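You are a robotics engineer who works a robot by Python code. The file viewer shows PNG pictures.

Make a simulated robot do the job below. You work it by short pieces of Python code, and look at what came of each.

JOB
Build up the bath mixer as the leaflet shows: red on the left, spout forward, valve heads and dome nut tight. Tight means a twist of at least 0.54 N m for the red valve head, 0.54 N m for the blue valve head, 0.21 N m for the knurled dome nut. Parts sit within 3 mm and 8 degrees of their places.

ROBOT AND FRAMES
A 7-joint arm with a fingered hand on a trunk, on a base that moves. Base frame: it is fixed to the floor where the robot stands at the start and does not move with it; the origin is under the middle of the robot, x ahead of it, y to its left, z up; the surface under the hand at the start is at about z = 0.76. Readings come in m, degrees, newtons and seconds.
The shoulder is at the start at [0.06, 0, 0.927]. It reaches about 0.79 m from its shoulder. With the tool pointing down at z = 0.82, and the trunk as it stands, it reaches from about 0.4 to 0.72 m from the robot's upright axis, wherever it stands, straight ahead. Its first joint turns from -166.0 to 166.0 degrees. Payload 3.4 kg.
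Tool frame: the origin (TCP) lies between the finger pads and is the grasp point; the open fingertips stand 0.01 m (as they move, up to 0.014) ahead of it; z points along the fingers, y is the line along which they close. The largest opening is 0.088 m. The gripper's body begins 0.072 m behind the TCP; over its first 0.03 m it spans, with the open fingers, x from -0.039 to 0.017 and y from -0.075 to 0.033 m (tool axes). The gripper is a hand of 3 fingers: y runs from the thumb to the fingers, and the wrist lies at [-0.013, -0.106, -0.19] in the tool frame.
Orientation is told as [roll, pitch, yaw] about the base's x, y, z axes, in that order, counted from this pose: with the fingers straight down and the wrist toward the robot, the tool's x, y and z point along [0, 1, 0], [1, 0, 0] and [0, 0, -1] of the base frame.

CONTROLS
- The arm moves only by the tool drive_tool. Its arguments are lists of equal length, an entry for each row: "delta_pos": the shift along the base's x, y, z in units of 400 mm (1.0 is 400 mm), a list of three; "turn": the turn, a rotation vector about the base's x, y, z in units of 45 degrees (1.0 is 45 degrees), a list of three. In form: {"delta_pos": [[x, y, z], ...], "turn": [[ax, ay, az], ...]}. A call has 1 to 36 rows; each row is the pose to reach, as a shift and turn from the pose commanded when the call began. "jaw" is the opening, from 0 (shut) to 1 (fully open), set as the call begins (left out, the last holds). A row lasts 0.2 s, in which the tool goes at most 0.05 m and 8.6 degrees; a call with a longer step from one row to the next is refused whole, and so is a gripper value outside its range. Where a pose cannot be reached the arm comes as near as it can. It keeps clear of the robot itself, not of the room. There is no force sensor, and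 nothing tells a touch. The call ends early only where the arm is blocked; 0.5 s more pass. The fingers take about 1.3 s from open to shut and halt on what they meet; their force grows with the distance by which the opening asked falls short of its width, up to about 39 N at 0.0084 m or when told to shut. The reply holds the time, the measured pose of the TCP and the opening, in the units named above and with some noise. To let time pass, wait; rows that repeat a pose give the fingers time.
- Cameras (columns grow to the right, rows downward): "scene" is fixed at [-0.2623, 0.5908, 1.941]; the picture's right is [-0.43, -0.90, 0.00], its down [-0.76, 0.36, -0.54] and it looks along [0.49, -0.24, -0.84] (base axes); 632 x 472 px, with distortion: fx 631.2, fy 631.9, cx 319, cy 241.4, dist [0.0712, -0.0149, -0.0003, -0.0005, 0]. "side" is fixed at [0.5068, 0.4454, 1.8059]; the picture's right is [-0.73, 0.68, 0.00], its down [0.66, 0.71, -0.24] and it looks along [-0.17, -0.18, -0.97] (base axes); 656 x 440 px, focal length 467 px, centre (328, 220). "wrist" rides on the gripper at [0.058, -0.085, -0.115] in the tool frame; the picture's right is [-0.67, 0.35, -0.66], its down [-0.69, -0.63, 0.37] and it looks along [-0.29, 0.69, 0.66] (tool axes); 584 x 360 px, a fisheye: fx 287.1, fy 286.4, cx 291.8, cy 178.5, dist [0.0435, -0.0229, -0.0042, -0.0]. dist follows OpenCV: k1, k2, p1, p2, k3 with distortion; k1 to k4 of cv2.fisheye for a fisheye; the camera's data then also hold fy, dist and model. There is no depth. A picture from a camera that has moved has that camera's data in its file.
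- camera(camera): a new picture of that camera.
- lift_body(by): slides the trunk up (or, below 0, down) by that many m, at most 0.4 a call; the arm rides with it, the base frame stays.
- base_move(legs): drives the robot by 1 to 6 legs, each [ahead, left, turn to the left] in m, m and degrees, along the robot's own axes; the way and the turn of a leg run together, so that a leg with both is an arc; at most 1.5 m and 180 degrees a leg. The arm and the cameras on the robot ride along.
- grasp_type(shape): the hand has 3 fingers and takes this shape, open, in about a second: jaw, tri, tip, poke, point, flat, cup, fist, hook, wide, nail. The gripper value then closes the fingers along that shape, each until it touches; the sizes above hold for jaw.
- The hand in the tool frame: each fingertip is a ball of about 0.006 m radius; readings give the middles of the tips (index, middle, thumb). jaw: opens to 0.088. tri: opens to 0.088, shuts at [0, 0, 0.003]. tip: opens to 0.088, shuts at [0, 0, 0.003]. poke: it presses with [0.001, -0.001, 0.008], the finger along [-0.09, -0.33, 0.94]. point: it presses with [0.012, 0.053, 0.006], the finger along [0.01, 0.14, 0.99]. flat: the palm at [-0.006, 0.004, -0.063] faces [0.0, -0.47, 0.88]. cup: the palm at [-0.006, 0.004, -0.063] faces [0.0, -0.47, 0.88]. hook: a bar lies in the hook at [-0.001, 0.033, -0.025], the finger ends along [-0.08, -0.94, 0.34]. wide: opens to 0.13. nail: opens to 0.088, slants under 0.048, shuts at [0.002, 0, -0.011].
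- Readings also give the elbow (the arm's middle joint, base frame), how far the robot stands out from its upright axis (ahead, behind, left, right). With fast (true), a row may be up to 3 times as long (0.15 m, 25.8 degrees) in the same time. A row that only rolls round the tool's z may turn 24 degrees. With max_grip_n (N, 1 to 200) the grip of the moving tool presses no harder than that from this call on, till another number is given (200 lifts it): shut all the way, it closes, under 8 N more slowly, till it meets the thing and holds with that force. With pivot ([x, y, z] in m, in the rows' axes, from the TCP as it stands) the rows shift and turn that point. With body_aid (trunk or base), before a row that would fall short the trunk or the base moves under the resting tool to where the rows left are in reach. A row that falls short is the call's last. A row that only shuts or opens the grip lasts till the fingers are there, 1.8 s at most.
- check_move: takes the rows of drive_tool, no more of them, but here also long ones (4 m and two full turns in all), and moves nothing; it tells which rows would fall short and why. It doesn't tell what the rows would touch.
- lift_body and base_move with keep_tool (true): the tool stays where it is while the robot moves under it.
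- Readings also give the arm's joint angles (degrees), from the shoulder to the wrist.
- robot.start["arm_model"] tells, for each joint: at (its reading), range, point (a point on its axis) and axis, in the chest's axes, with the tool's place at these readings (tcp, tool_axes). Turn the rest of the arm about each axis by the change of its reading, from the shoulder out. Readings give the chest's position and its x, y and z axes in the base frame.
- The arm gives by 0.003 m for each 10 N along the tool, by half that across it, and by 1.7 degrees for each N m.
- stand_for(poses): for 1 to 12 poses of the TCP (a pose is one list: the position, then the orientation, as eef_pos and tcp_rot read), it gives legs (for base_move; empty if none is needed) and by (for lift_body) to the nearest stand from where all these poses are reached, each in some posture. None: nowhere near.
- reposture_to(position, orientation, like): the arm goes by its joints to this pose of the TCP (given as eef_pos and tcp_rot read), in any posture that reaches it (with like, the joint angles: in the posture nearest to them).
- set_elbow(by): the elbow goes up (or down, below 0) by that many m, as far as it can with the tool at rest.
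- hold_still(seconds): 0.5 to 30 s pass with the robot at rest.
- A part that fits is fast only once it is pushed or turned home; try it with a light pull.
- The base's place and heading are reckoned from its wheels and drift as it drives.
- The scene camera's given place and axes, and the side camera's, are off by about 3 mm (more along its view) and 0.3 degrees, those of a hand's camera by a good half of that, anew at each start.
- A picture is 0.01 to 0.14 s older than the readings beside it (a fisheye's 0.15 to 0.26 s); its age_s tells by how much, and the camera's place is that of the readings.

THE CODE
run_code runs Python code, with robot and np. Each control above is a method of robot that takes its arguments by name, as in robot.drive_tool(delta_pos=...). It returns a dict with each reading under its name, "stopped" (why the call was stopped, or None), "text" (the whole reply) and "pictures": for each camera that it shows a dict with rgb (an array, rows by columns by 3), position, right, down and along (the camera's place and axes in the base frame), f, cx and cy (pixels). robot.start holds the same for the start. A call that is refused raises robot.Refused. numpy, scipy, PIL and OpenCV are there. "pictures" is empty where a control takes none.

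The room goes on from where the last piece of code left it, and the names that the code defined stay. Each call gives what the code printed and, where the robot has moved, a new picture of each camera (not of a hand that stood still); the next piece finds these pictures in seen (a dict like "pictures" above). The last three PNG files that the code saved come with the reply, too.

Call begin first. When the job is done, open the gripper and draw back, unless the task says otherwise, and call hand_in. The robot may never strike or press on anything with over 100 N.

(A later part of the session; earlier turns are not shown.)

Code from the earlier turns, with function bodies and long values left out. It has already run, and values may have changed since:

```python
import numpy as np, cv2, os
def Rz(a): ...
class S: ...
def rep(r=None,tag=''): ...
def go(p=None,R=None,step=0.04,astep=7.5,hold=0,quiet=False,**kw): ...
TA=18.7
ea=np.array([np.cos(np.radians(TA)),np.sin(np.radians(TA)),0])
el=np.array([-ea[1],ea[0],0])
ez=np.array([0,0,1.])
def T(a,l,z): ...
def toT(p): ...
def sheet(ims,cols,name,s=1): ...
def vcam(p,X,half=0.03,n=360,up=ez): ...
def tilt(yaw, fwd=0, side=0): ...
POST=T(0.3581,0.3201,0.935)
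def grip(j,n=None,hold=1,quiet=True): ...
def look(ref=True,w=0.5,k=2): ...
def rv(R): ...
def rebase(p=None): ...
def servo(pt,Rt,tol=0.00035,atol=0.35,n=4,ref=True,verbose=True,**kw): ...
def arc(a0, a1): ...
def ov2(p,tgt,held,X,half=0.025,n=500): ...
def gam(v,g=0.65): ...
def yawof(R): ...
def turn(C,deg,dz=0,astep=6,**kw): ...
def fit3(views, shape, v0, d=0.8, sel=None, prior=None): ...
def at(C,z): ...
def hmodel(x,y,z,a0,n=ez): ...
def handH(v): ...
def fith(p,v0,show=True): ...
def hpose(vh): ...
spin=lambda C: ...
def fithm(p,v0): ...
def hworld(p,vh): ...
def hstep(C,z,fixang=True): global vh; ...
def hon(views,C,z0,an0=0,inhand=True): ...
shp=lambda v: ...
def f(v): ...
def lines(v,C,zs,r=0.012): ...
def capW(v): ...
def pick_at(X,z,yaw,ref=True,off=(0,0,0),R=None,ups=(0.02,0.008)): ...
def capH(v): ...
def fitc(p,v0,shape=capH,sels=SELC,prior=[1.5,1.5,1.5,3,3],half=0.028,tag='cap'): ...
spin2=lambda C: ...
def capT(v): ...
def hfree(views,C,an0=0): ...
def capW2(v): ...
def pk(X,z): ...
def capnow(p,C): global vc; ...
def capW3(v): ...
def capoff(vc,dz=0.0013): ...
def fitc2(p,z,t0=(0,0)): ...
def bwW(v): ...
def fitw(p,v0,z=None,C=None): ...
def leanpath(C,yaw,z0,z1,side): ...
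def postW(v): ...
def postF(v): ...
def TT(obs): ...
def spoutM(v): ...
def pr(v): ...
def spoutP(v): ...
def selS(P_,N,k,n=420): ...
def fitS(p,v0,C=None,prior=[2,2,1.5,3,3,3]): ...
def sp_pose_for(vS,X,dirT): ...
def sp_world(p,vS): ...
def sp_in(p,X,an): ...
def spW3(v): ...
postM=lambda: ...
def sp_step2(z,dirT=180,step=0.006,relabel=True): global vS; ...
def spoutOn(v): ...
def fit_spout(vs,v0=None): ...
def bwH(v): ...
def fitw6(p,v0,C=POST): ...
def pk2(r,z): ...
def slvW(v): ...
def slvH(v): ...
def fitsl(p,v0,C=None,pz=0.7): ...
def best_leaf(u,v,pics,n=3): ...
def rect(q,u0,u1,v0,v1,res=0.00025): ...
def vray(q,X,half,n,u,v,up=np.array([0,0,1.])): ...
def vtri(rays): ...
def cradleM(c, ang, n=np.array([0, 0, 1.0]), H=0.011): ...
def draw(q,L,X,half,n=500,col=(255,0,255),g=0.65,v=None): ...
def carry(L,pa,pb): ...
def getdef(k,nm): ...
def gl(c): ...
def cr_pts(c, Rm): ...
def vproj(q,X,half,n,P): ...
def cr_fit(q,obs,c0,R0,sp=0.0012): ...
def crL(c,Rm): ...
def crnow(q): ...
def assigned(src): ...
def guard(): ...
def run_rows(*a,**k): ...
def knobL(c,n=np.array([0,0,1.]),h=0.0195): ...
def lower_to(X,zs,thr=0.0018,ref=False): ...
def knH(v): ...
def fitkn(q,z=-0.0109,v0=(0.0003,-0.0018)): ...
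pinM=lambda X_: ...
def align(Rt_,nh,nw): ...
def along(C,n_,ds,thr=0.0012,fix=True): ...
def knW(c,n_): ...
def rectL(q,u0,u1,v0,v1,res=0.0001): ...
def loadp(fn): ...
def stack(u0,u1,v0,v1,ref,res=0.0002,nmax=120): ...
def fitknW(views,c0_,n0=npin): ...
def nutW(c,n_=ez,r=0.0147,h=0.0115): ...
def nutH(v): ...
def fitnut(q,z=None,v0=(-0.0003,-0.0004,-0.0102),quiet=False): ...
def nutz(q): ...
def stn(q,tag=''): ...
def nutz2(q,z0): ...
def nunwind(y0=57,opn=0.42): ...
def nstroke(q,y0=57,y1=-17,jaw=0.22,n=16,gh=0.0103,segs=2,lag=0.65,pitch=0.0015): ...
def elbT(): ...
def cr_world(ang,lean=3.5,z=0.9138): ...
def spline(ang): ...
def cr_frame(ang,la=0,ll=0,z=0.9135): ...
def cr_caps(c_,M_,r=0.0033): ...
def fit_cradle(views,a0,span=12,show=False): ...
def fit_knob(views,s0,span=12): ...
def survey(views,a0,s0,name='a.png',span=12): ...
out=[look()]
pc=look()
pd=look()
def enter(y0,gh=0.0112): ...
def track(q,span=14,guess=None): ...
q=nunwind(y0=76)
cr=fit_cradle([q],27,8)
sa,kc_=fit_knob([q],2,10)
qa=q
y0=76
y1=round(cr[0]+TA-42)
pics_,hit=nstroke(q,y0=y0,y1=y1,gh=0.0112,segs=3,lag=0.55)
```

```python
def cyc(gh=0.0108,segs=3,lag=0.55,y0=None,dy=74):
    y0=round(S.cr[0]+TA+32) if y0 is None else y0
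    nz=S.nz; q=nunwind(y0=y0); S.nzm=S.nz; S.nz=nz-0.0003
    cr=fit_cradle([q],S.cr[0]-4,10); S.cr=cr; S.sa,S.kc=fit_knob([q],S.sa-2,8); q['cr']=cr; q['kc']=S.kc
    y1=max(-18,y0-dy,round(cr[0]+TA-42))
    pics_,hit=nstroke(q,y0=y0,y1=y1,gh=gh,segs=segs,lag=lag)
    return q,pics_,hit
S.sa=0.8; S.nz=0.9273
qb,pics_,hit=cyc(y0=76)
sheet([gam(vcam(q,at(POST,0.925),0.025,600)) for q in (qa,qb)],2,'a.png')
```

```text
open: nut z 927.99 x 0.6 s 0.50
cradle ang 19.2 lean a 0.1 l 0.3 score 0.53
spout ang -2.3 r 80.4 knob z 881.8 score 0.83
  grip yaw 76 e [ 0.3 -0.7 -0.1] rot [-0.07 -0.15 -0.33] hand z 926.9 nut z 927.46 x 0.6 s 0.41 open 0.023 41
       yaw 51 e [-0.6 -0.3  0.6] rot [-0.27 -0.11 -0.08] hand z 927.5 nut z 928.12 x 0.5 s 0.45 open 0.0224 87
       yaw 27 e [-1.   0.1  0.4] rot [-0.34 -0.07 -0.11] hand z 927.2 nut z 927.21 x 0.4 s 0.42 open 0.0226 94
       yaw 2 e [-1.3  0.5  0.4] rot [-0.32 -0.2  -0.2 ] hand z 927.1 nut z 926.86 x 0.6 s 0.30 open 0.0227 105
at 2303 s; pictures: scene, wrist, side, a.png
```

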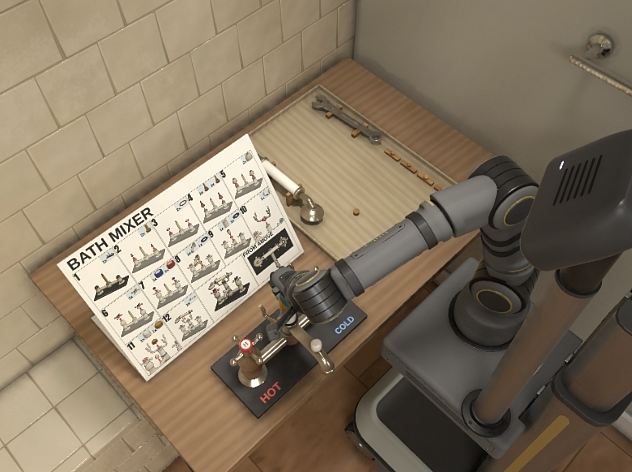

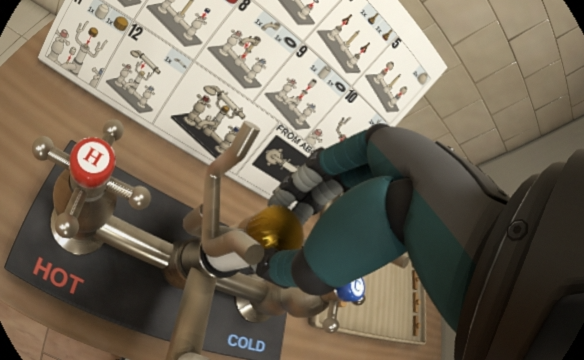

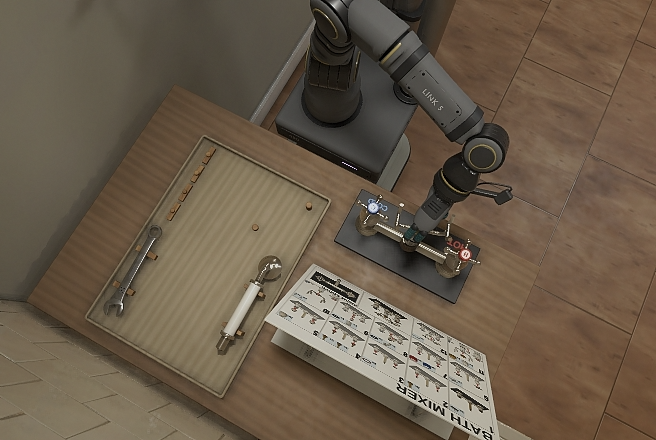

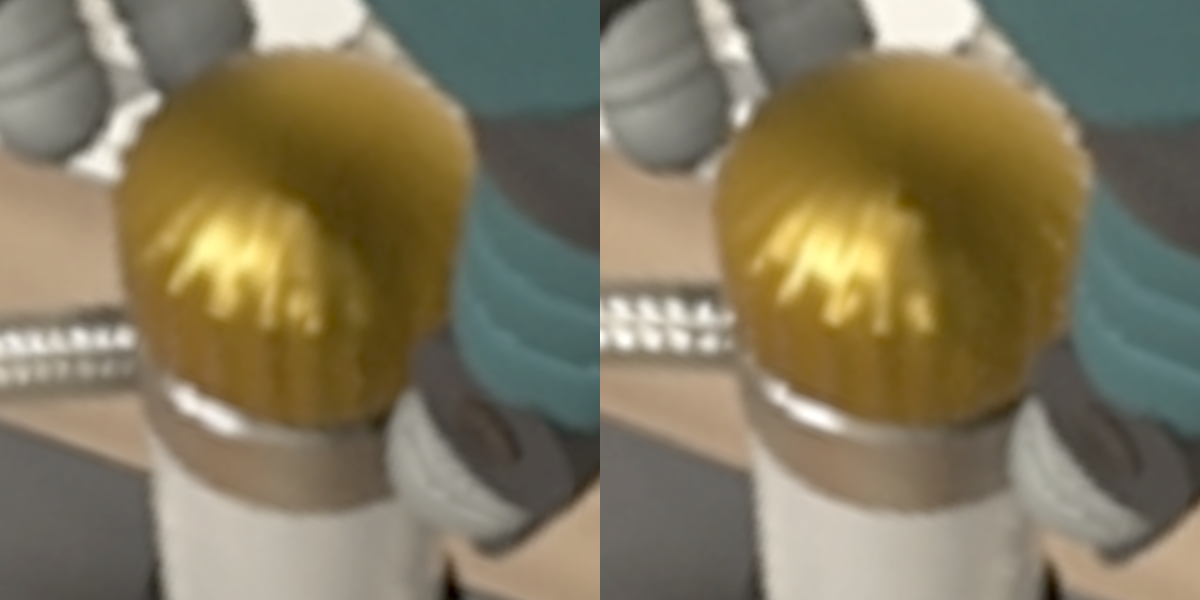

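```python
qc,pics_,hit=cyc(y0=66)
if not hit:
    nz=S.nz; q=nunwind(y0=60); S.nz=nz-0.0003; S.cr=fit_cradle([q],S.cr[0]-4,10); S.sa,S.kc=fit_knob([q],S.sa-2,8)
    sheet([ov2(q,cr_caps(*cr_frame(*S.cr))+knW(S.kc,ez),[],T(0.34,0.32,0.92),0.10,700),gam(vcam(q,at(POST,0.885),0.06,700))],2,'a.png')
```

```text
open: nut z 927.51 x 0.5 s 0.49
cradle ang 14.5 lean a 0.4 l -0.3 score 0.52
spout ang -4.5 r 80.4 knob z 882.4 score 0.88
  grip yaw 66 e [-0.  -0.4 -0.4] rot [0.05 0.09 0.19] hand z 926.3 nut z 927.53 x 0.3 s 0.40 open 0.0224 64
       yaw 41 e [-0.2 -0.2  0.2] rot [-0.04  0.04  0.19] hand z 926.8 nut z 928.09 x 0.4 s 0.41 open 0.0221 89
       yaw 17 e [-0.8  0.1 -0.2] rot [0.13 0.   0.26] hand z 926.3 nut z 927.13 x 0.4 s 0.44 open 0.0225 104
       yaw -8 e [-1.6 -0.1 -0.4] rot [ 0.1  -0.31  0.36] hand z 926.0 nut z 926.61 x 0.5 s 0.28 open 0.0224 101
open: nut z 927.42 x 0.2 s 0.52
cradle ang 4.2 lean a 0.5 l 0.8 score 0.52
spout ang -8.4 r 80.3 knob z 883.2 score 0.89
at 2319 s; pictures: scene, wrist, side, a.png
```

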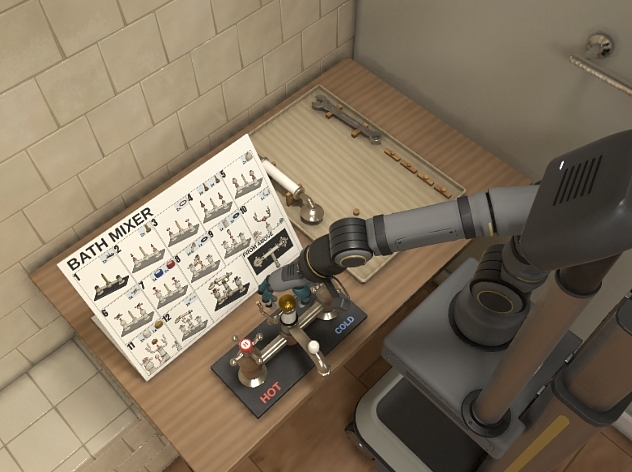

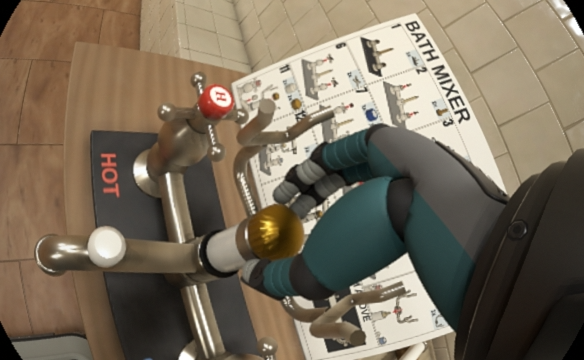

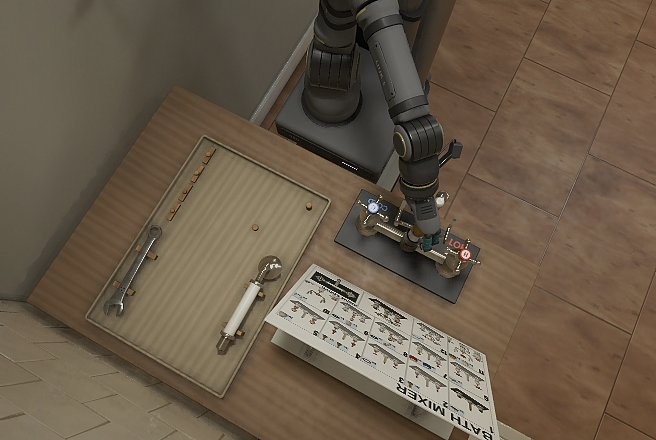

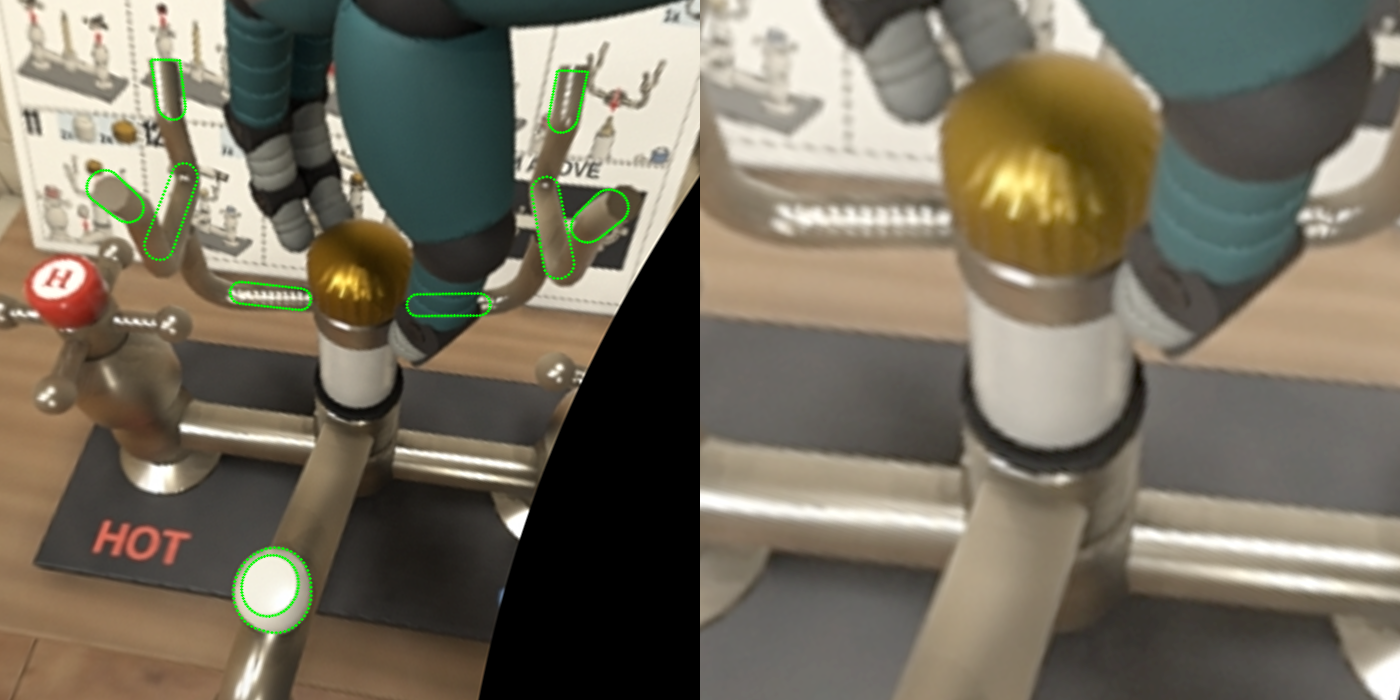

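```python
go(at(POST,0.975),S.R,step=0.02,quiet=True); go(at(POST,1.015),S.R,quiet=True)
grip(0.35)
go(at(S.kc,1.015),tilt(70),quiet=True); pa=look()
go(at(S.kc,0.94),tilt(70),quiet=True); pb=look()
kb,kn=fitknW([q,pa,pb],S.kc,ez)
p=servo(kb+ez*0.0115-tilt(70)@np.array([0.0005,0.001,0]),tilt(70),n=2,step=0.012)
sheet([ov2(p,knW(kb,kn),[],kb+ez*0.01,0.04,600)],1,'a.png')
```

```text
knob bottom [0.2782 0.3321 0.8821] top [0.2791 0.3323 0.899 ] lean a,l deg [3.1 0.5] 0.506
 servo [ 0.34  0.61 -0.78] [ 0.15 -0.07 -0.13] 58
 servo [-0.04 -0.43  0.71] [ 0.14 -0.06 -0.12] 58
at 2328 s; pictures: scene, wrist, side, a.png
```

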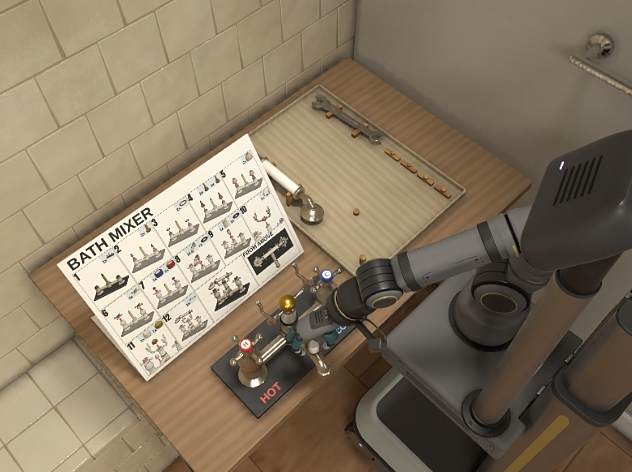

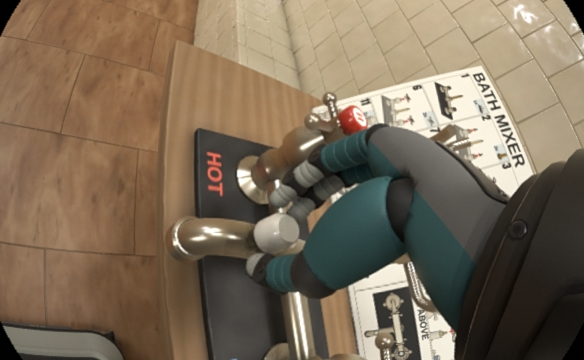

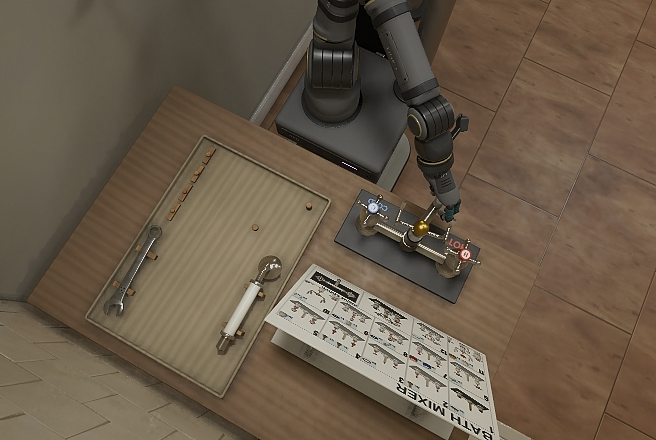

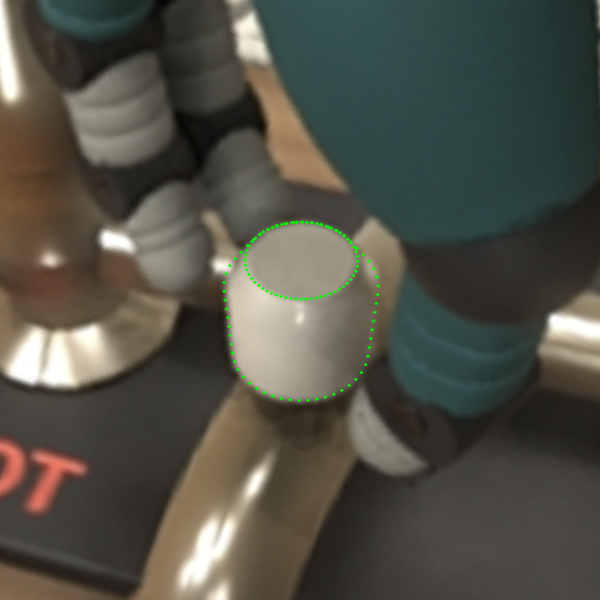

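```python
grip(0.14,n=12,hold=3); pg=look(); e_=pg['tool'][0]-S.p; print((e_*1000).round(1),S.last['opening'])
def swing(deg,step=3):
    n_=max(1,int(np.ceil(abs(deg)/step))); c_=at(POST,0); rows=[(c_+Rz(deg*i_/n_)@(S.p-c_),S.R) for i_ in range(1,n_+1)]
    run_rows(rows,True); q=look(); e_=q['tool'][0]-S.p; print('swing',deg,(np.array([e_@ea,e_@el,e_[2]])*1000).round(1),rv(q['tool'][1]@S.R.T).round(2),S.last['opening']); return q,e_
out=[pg]
for d_ in (5,6,6):
    q,e_=swing(d_); out.append(q)
    if np.hypot(*e_[:2])>0.003: break
base_=S.p.copy(); pulls=[q]
for d_ in (0.0015,0.003,0.0045):
    go(base_+ez*d_,S.R,quiet=True); q=look(); pulls.append(q); e_=q['tool'][0]-S.p; print('pull',d_,(e_*1000).round(1),'tcp z %.1f'%(q['tool'][0][2]*1000))
kc_=at(POST,0)+Rz(17)@(kb-at(POST,0))
sheet([ov2(q,knW(kc_,kn),[],kc_-ea*0.01,0.035,500) for q in pulls],2,'a.png')
```

```text
[-0.1  0.4 -0.7] 0.0161
swing 5 [-0.3  1.4 -0.8] [-0.07  0.03  0.15] 0.0154
swing 6 [-0.4  0.6 -0.9] [-0.14  0.06  0.2 ] 0.0162
swing 6 [-0.6  1.5 -1.1] [-0.17  0.09  0.17] 0.0162
pull 0.0015 [-0.6  0.4 -2.2] tcp z 892.9
pull 0.003 [-0.3  0.6 -2.8] tcp z 893.8
pull 0.0045 [ 0.1  0.3 -3.4] tcp z 894.6
at 2337 s; pictures: scene, wrist, side, a.png
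```

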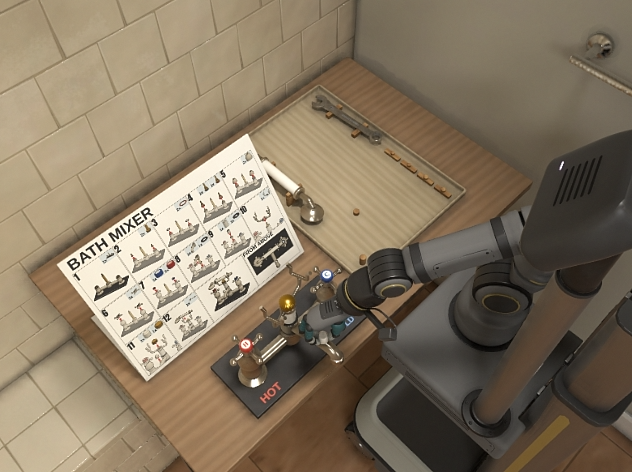

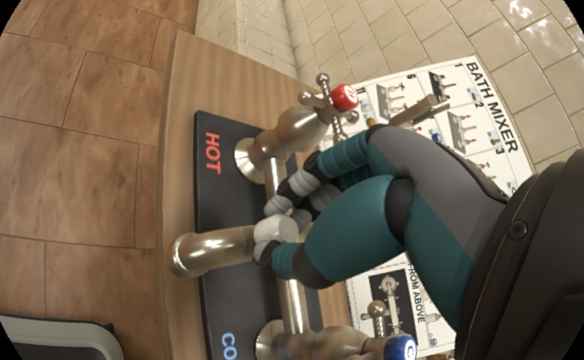

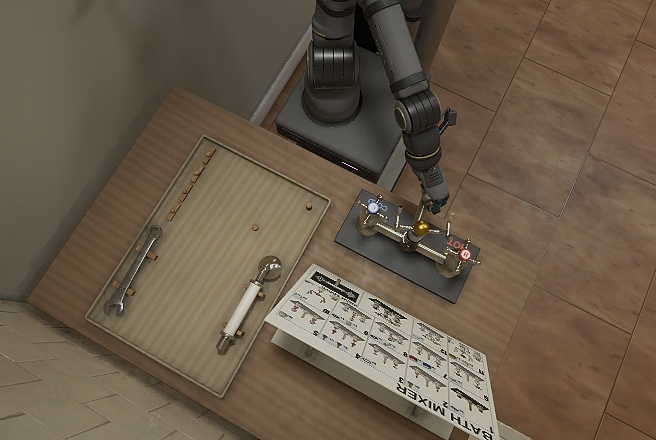

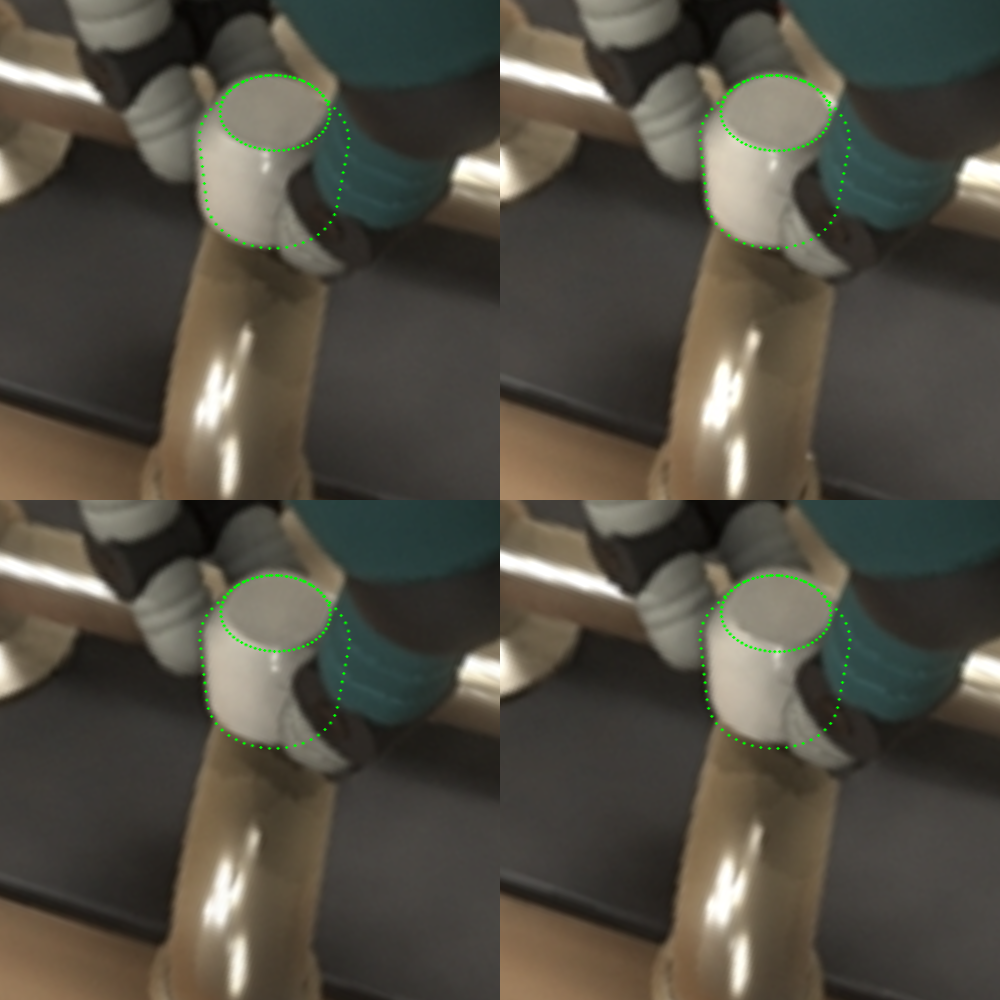

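```python
go(base_+ez*0.0005,S.R,quiet=True); grip(0.36,hold=1)
go(S.p+ez*0.04,S.R,step=0.02,quiet=True); go(at(S.p,1.015),S.R,quiet=True); grip(0.42)
go(T(0.35,0.32,1.015),tilt(70),quiet=True); pc=look()
go(T(0.36,0.32,1.015),tilt(45),quiet=True); pd=look(); rep()
survey([pc,pd],15,8,span=14)
```

```text
t 2345.1 pos [0.2362, 0.4212, 1.0127] rot [0.0, -0.2, 45.1] open 0.0375 err mm [ 0.8  1.5 -2.5] deg [ 0.1 -0.1 -0.1] q [-17.5, -12.5, 36.1, 103.9, -11.8, 53.7, 33.0] 
cradle ang 19.6 lean a 0.5 l -0.2 score 0.50
spout ang 8.7 r 79.8 knob z 882.8 score 0.81
at 2345 s; pictures: scene, wrist, side, a.png
```

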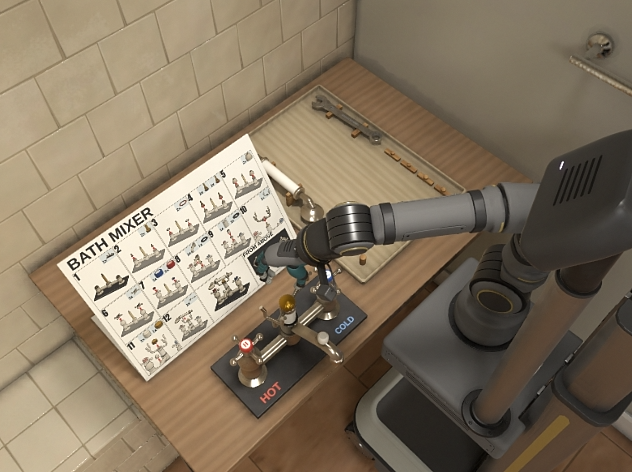

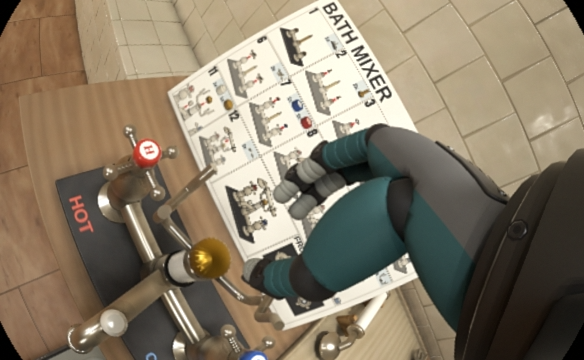

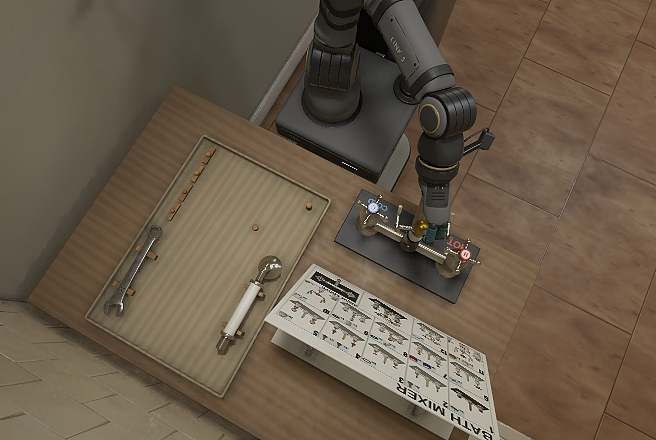

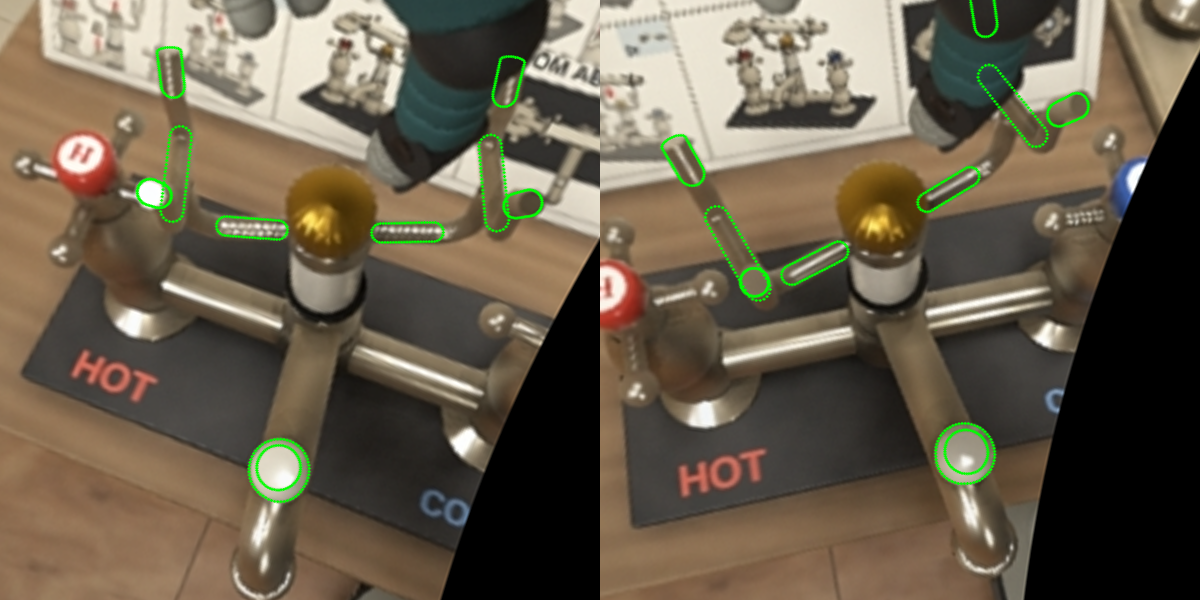

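```python
S.nz=0.9265
q=enter(72,gh=0.0105)
pics_,hit=nstroke(q,y0=72,y1=0,gh=0.0105,segs=6,lag=0.6,n=20)
if not hit:
    nz=S.nz; q=nunwind(y0=60); S.nz=nz-0.0003; S.cr=fit_cradle([q],S.cr[0]-8,12); S.sa,S.kc=fit_knob([q],S.sa-3,8)
    sheet([ov2(q,cr_caps(*cr_frame(*S.cr))+knW(S.kc,ez),[],T(0.34,0.32,0.92),0.10,700)],1,'a.png')
else:
    sheet([ov2(q,cr_caps(*cr_frame(*S.cr)),[],T(0.34,0.32,0.92),0.10,500) for q in pics_],3,'a.png')
```

```text
open: nut z 927.24 x 0.6 s 0.47
  grip yaw 72 e [-0.1 -0.4  0.6] rot [ 0.01 -0.25  0.06] hand z 927.1 nut z 927.19 x 0.5 s 0.41 open 0.0239 51
       yaw 60 e [-0.8 -0.1  0.7] rot [-0.08 -0.26  0.  ] hand z 927.2 nut z 927.55 x 0.4 s 0.43 open 0.0214 77
       yaw 48 e [-0.8  0.3  0.8] rot [-0.   -0.21 -0.04] hand z 927.2 nut z 927.63 x 0.4 s 0.45 open 0.022 89
       yaw 36 e [-1.   0.4  0.5] rot [-0.06 -0.3   0.25] hand z 926.9 nut z 928.12 x 0.4 s 0.39 open 0.0231 90
       yaw 24 e [-1.7  1.3  0.3] rot [0.16 0.02 0.21] hand z 926.6 nut z 926.80 x 0.4 s 0.39 open 0.0226 97
       yaw 12 e [-2.4  4.   0.6] rot [0.21 0.03 0.34] hand z 926.9 nut z 927.40 x 0.9 s 0.26 open 0.0227 99
lag/offset!
at 2360 s; pictures: scene, wrist, side, a.png
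```

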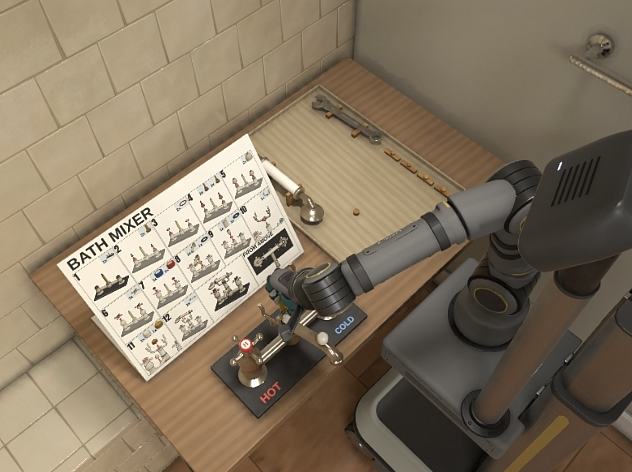

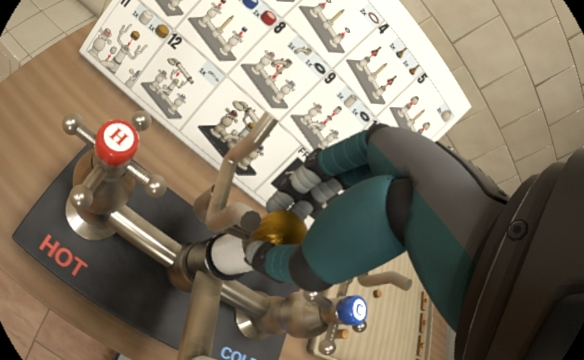

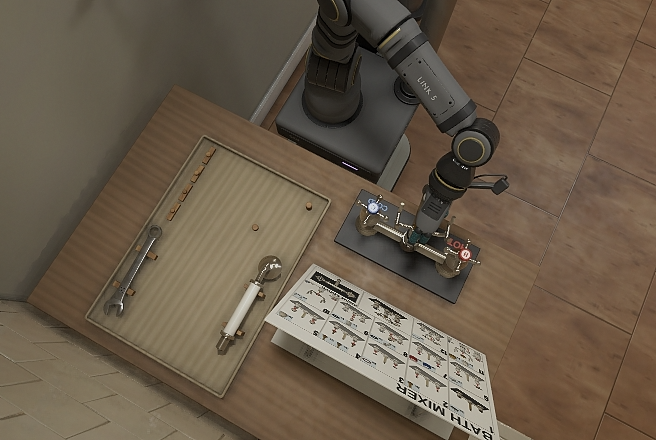

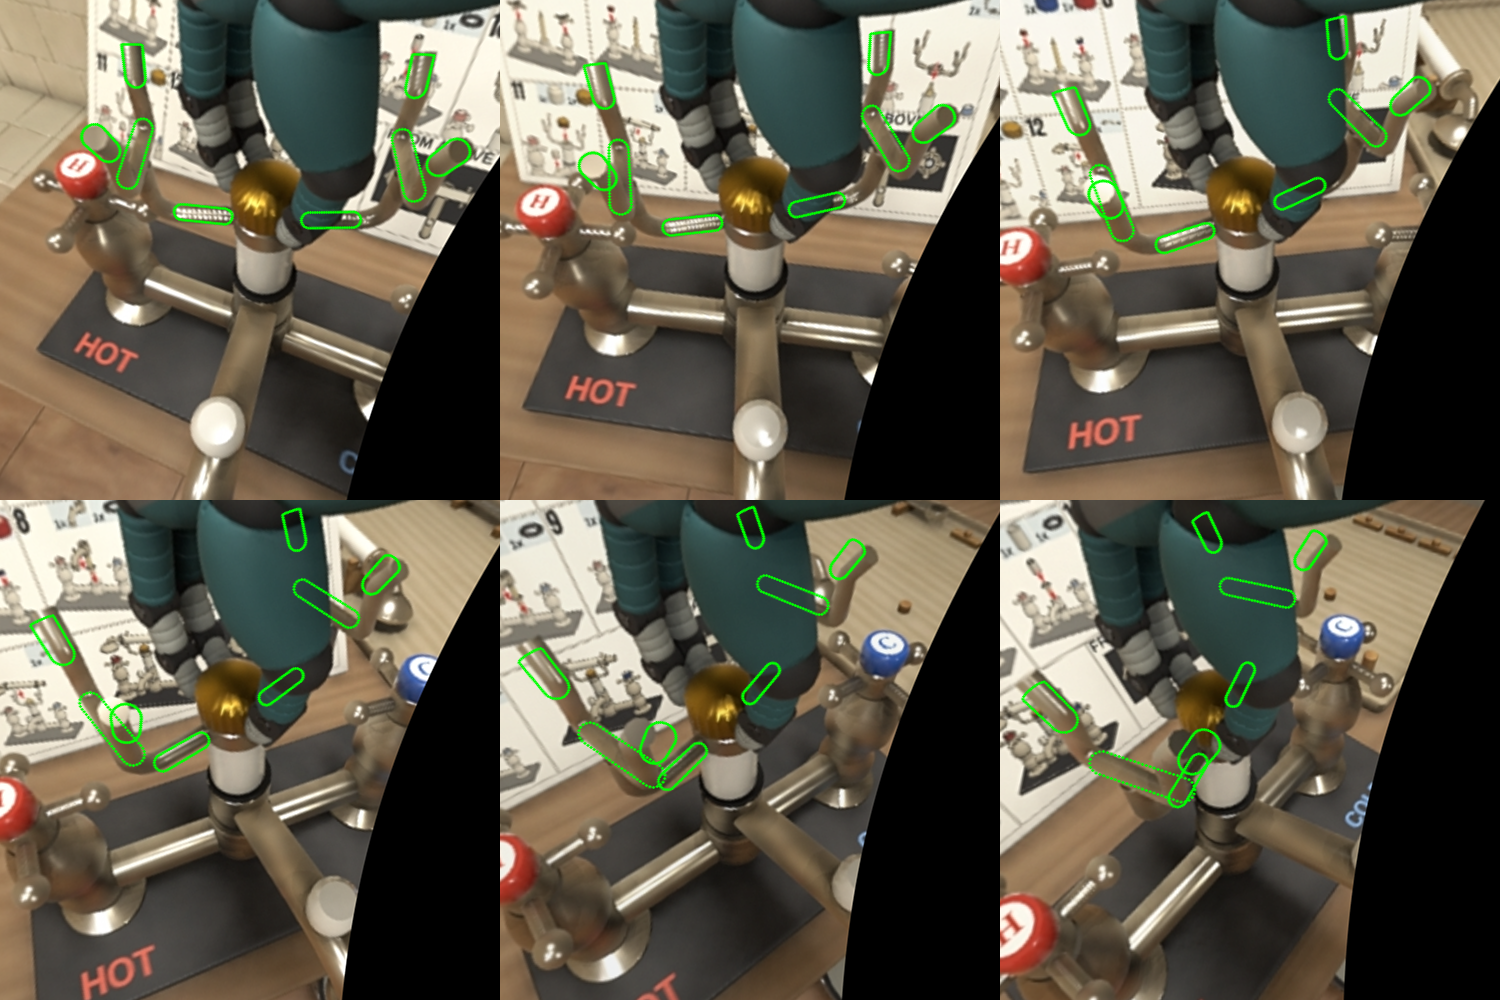

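```python
print(S.last['text'][:420])
sheet([gam(vcam(q,at(POST,0.935),0.04,500)) for q in pics_[-3:]],3,'a.png')
```

```text
time_s: 2359.9
eef_pos: [0.2333, 0.4225, 0.9373]
tcp_rot: [0.2, -0.1, 12.6]
opening: 0.0227
shape: tri
fingertips: [[0.0069, 0.0141, 0.0028], [-0.0057, 0.0193, 0.0033], [0.0032, -0.0158, 0.0019]]
joint angles: [-10.0, 2.2, 58.7, 106.2, -41.0, 67.3, 89.5]
elbow: [0.1261, 0.0788, 1.1889]
trunk travel left (down, up): [-0.402, 0.188]
robot x, y, heading: [0.0557, 0.0203, 19.1]
stands out: [0.348, 0.275, 0.413, 0.281]
ch
at 2360 s; pictures: a.png
```

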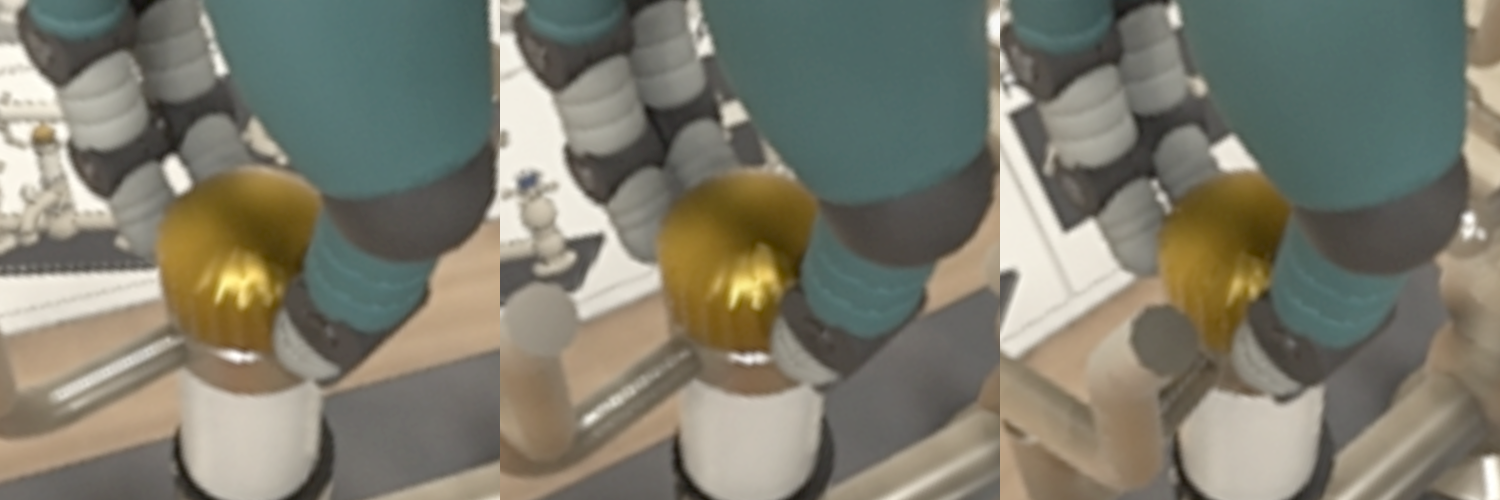

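```python
grip(0.44,hold=2); q=look(); print(((q['tool'][0]-S.p)*1000).round(1),rv(q['tool'][1]@S.R.T).round(2),S.last['fingertips'])
go(S.p+ez*0.03,S.R,step=0.015,quiet=True); go(at(POST,1.015),S.R,quiet=True)
go(T(0.36,0.32,1.015),tilt(45),quiet=True); pd=look()
go(T(0.35,0.32,1.015),tilt(70),quiet=True); pc=look(); rep()
survey([pc,pd],13,6,span=10)
```

```text
[-2.   0.6 -0.6] [-0.01  0.03 -0.07] [[0.0068, 0.0251, 0.003], [-0.0069, 0.0263, 0.003], [0.0003, -0.0261, 0.0018]]
 t 2367.9 pos [0.2274, 0.4175, 1.0154] rot [0.1, -0.1, 70.0] open 0.0393 err mm [1.4 1.1 0.2] deg [ 0.1  0.1 -0.2] q [-22.8, -14.2, 24.7, 106.2, 9.8, 49.8, -6.1] 
cradle ang 13.3 lean a 0.2 l -0.3 score 0.53
spout ang 8.0 r 79.8 knob z 882.6 score 0.80
at 2368 s; pictures: scene, wrist, side, a.png
```

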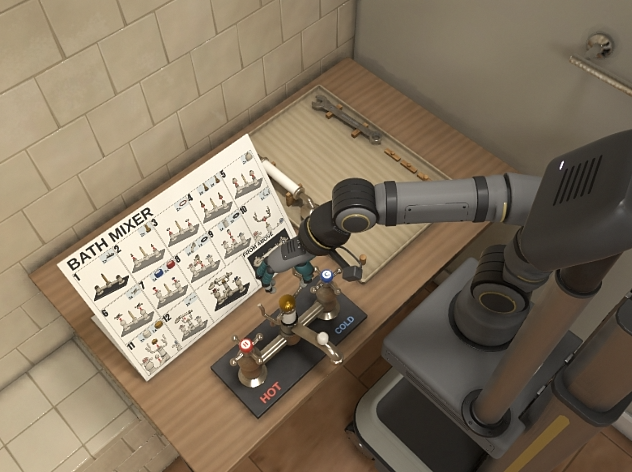

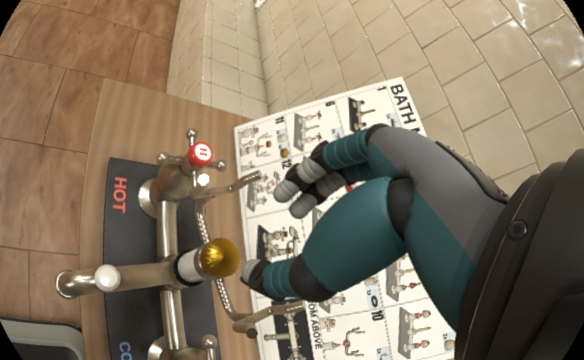

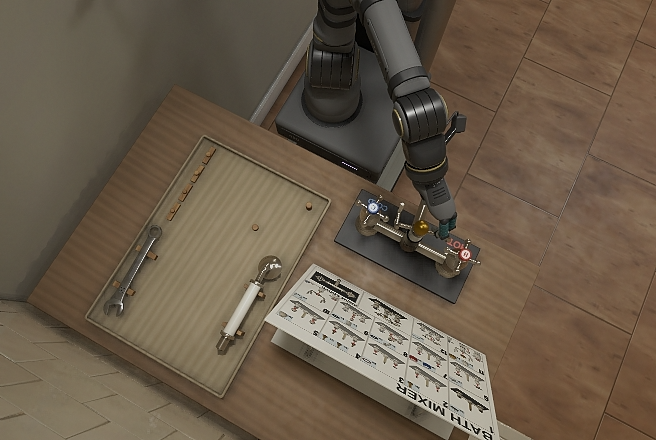

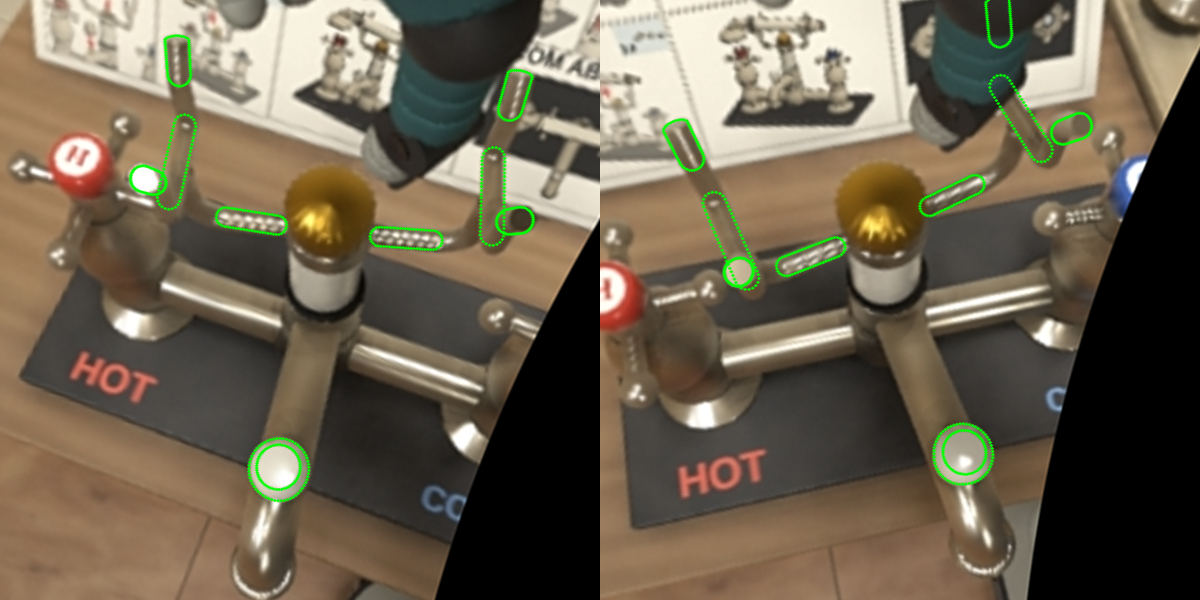

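```python
def to_knob(views,yw=70):
    grip(0.35)
    go(at(S.kc,1.015),tilt(yw),quiet=True); pa=look()
    go(at(S.kc,0.94),tilt(yw),quiet=True); pb=look()
    kb,kn=fitknW(views+[pa,pb],S.kc,ez)
    p=servo(kb+ez*0.0115-tilt(yw)@np.array([0.0005,0.001,0]),tilt(yw),n=2,step=0.012)
    return kb,kn,p
def kang(q,c_):
    u_,s_=fit3([vcam(q,c_+0.008*ez,0.025,220)],lambda u:knW(at(POST,c_[2])+Rz(np.degrees(u[0]/0.08))@(at(c_,0)-at(POST,0))+u[1]*ez,kn),[0,0],d=1.3,sel=lambda P_,N,k:arc(*[(85,290),(0,359)][k])(P_,N,k),prior=[5,2])
    c2=at(POST,c_[2])+Rz(np.degrees(u_[0]/0.08))@(at(c_,0)-at(POST,0))+u_[1]*ez; t_=toT(c2)-toT(at(POST,0)); an_=np.degrees(np.arctan2(-t_[1],-t_[0])); print('  knob ang %.2f z %.1f s %.2f'%(an_,c2[2]*1000,s_)); return an_,c2
kb,kn,p=to_knob([pc,pd])
grip(0.14,n=14,hold=3); pg=look(); print(((pg['tool'][0]-S.p)*1000).round(1),S.last['opening'])
an_,c_=kang(pg,kb); out=[pg]; cs_=[c_]
for i_ in range(5):
    d_=-min(2.5,an_-0.5)
    if d_>-0.3: break
    q,e_=swing(d_,step=1.5); out.append(q); an_,c_=kang(q,at(POST,0)+Rz(d_*0.8)@(c_-at(POST,0))); cs_.append(c_)
    if np.hypot(*e_[:2])>0.003: break
sheet([ov2(q,knW(c_,kn),[],T(0.275,0.32,0.885),0.04,400) for q,c_ in zip(out,cs_)],3,'a.png')
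```

```text
knob bottom [0.2785 0.3091 0.8827] top [0.2793 0.3091 0.8996] lean a,l deg [2.6 0. ] 0.427
 servo [-0.52  0.3  -0.26] [ 0.22 -0.13  0.27] 53
 servo [ 0.4 -0.3 -0.1] [-0.25  0.16 -0.25] 52
[-0.3  0.5  0. ] 0.0141
  knob ang 8.42 z 882.0 s 0.51
swing -2.5 [ 0.4 -0.3  0.1] [ 0.23 -0.17  0.21] 0.0127
  knob ang 6.88 z 881.9 s 0.49
swing -2.5 [ 0.2 -0.9  0.2] [ 0.25 -0.18  0.18] 0.0127
  knob ang 4.48 z 881.8 s 0.48
swing -2.5 [-0.2  0.1 -0.2] [ 0.23 -0.15  0.22] 0.0125
  knob ang 1.52 z 881.5 s 0.47
swing -1.0179102201336823 [-0.2  0.2 -0.3] [ 0.25 -0.16  0.21] 0.0118
  knob ang 0.36 z 881.3 s 0.48
at 2383 s; pictures: scene, wrist, side, a.png
```

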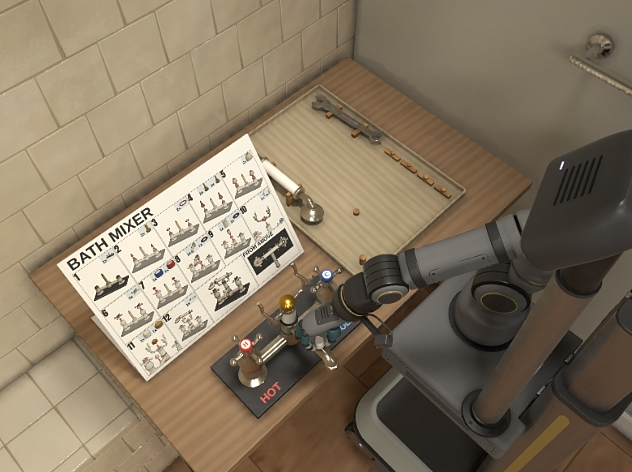

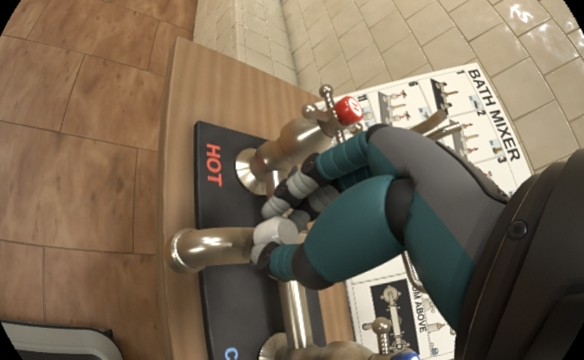

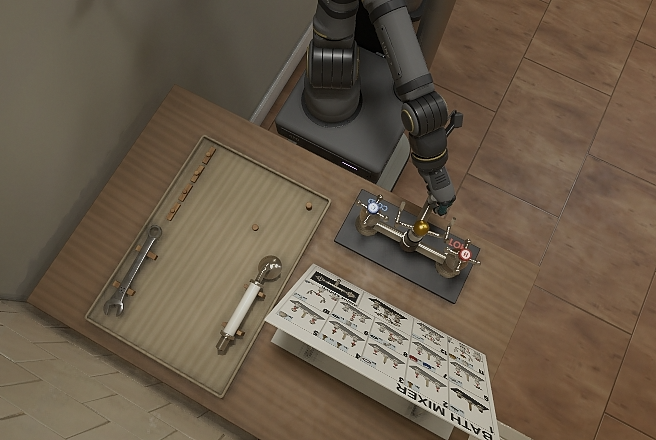

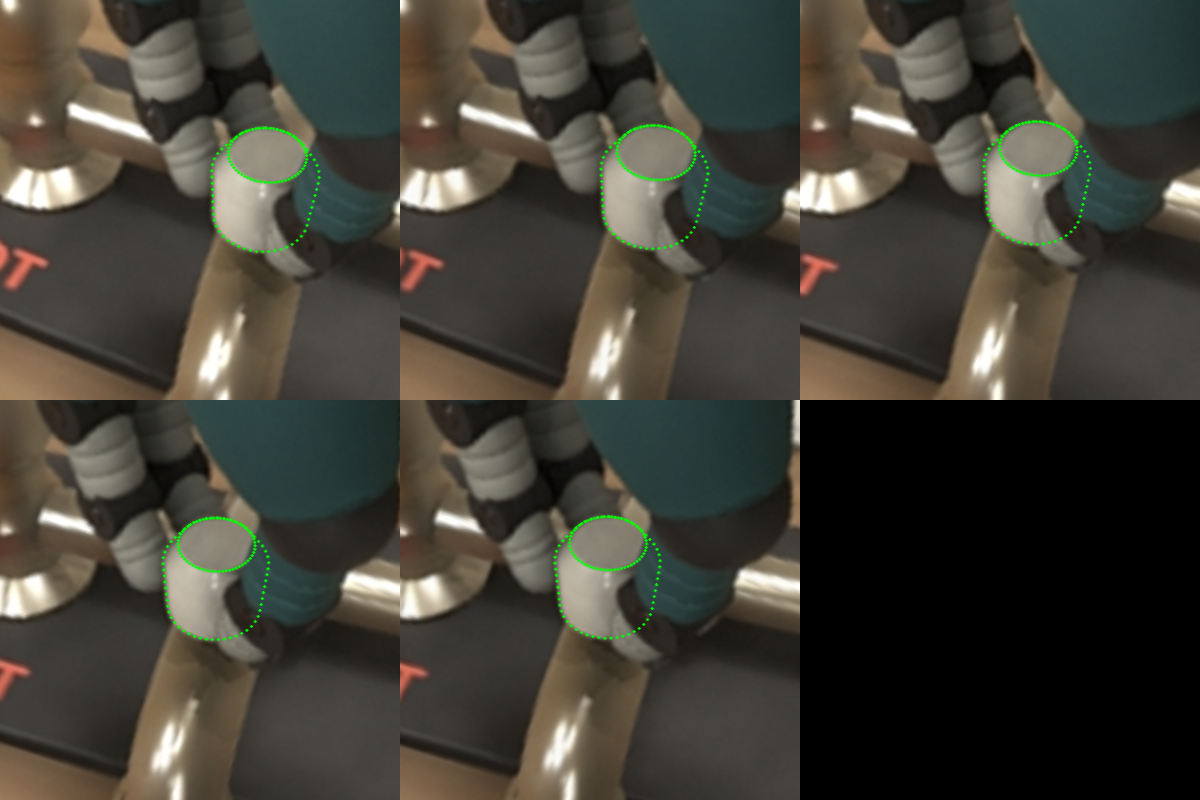

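```python
grip(0.35,hold=2); q=look(); kb,kn=fitknW([q],c_,kn)
grip(0.15,n=11,hold=2); q=look(); pulls=[q]; base_=S.p.copy(); print(((q['tool'][0]-S.p)*1000).round(1),S.last['opening'],'tcp z %.1f'%(q['tool'][0][2]*1000))
for d_ in (0.0015,0.003,0.0045):
    go(base_+ez*d_,S.R,quiet=True); q=look(); pulls.append(q); e_=q['tool'][0]-S.p; print('pull',d_,(e_*1000).round(1),'tcp z %.1f'%(q['tool'][0][2]*1000),S.last['opening'])
sheet([ov2(q,knW(kb,kn),[],kb-ea*0.006,0.028,500) for q in pulls],2,'a.png')
```

```text
knob bottom [0.2771 0.3199 0.8816] top [0.2784 0.3197 0.8986] lean a,l deg [ 4.2 -0.7] 0.531
[-0.6  0.1 -0.7] 0.0139 tcp z 893.5
pull 0.0015 [-0.7  0.1 -1. ] tcp z 894.7 0.0127
pull 0.003 [-0.8  0.7 -1.7] tcp z 895.5 0.0142
pull 0.0045 [-1.  -0.2 -2. ] tcp z 896.7 0.0132
at 2391 s; pictures: scene, wrist, side, a.png
```

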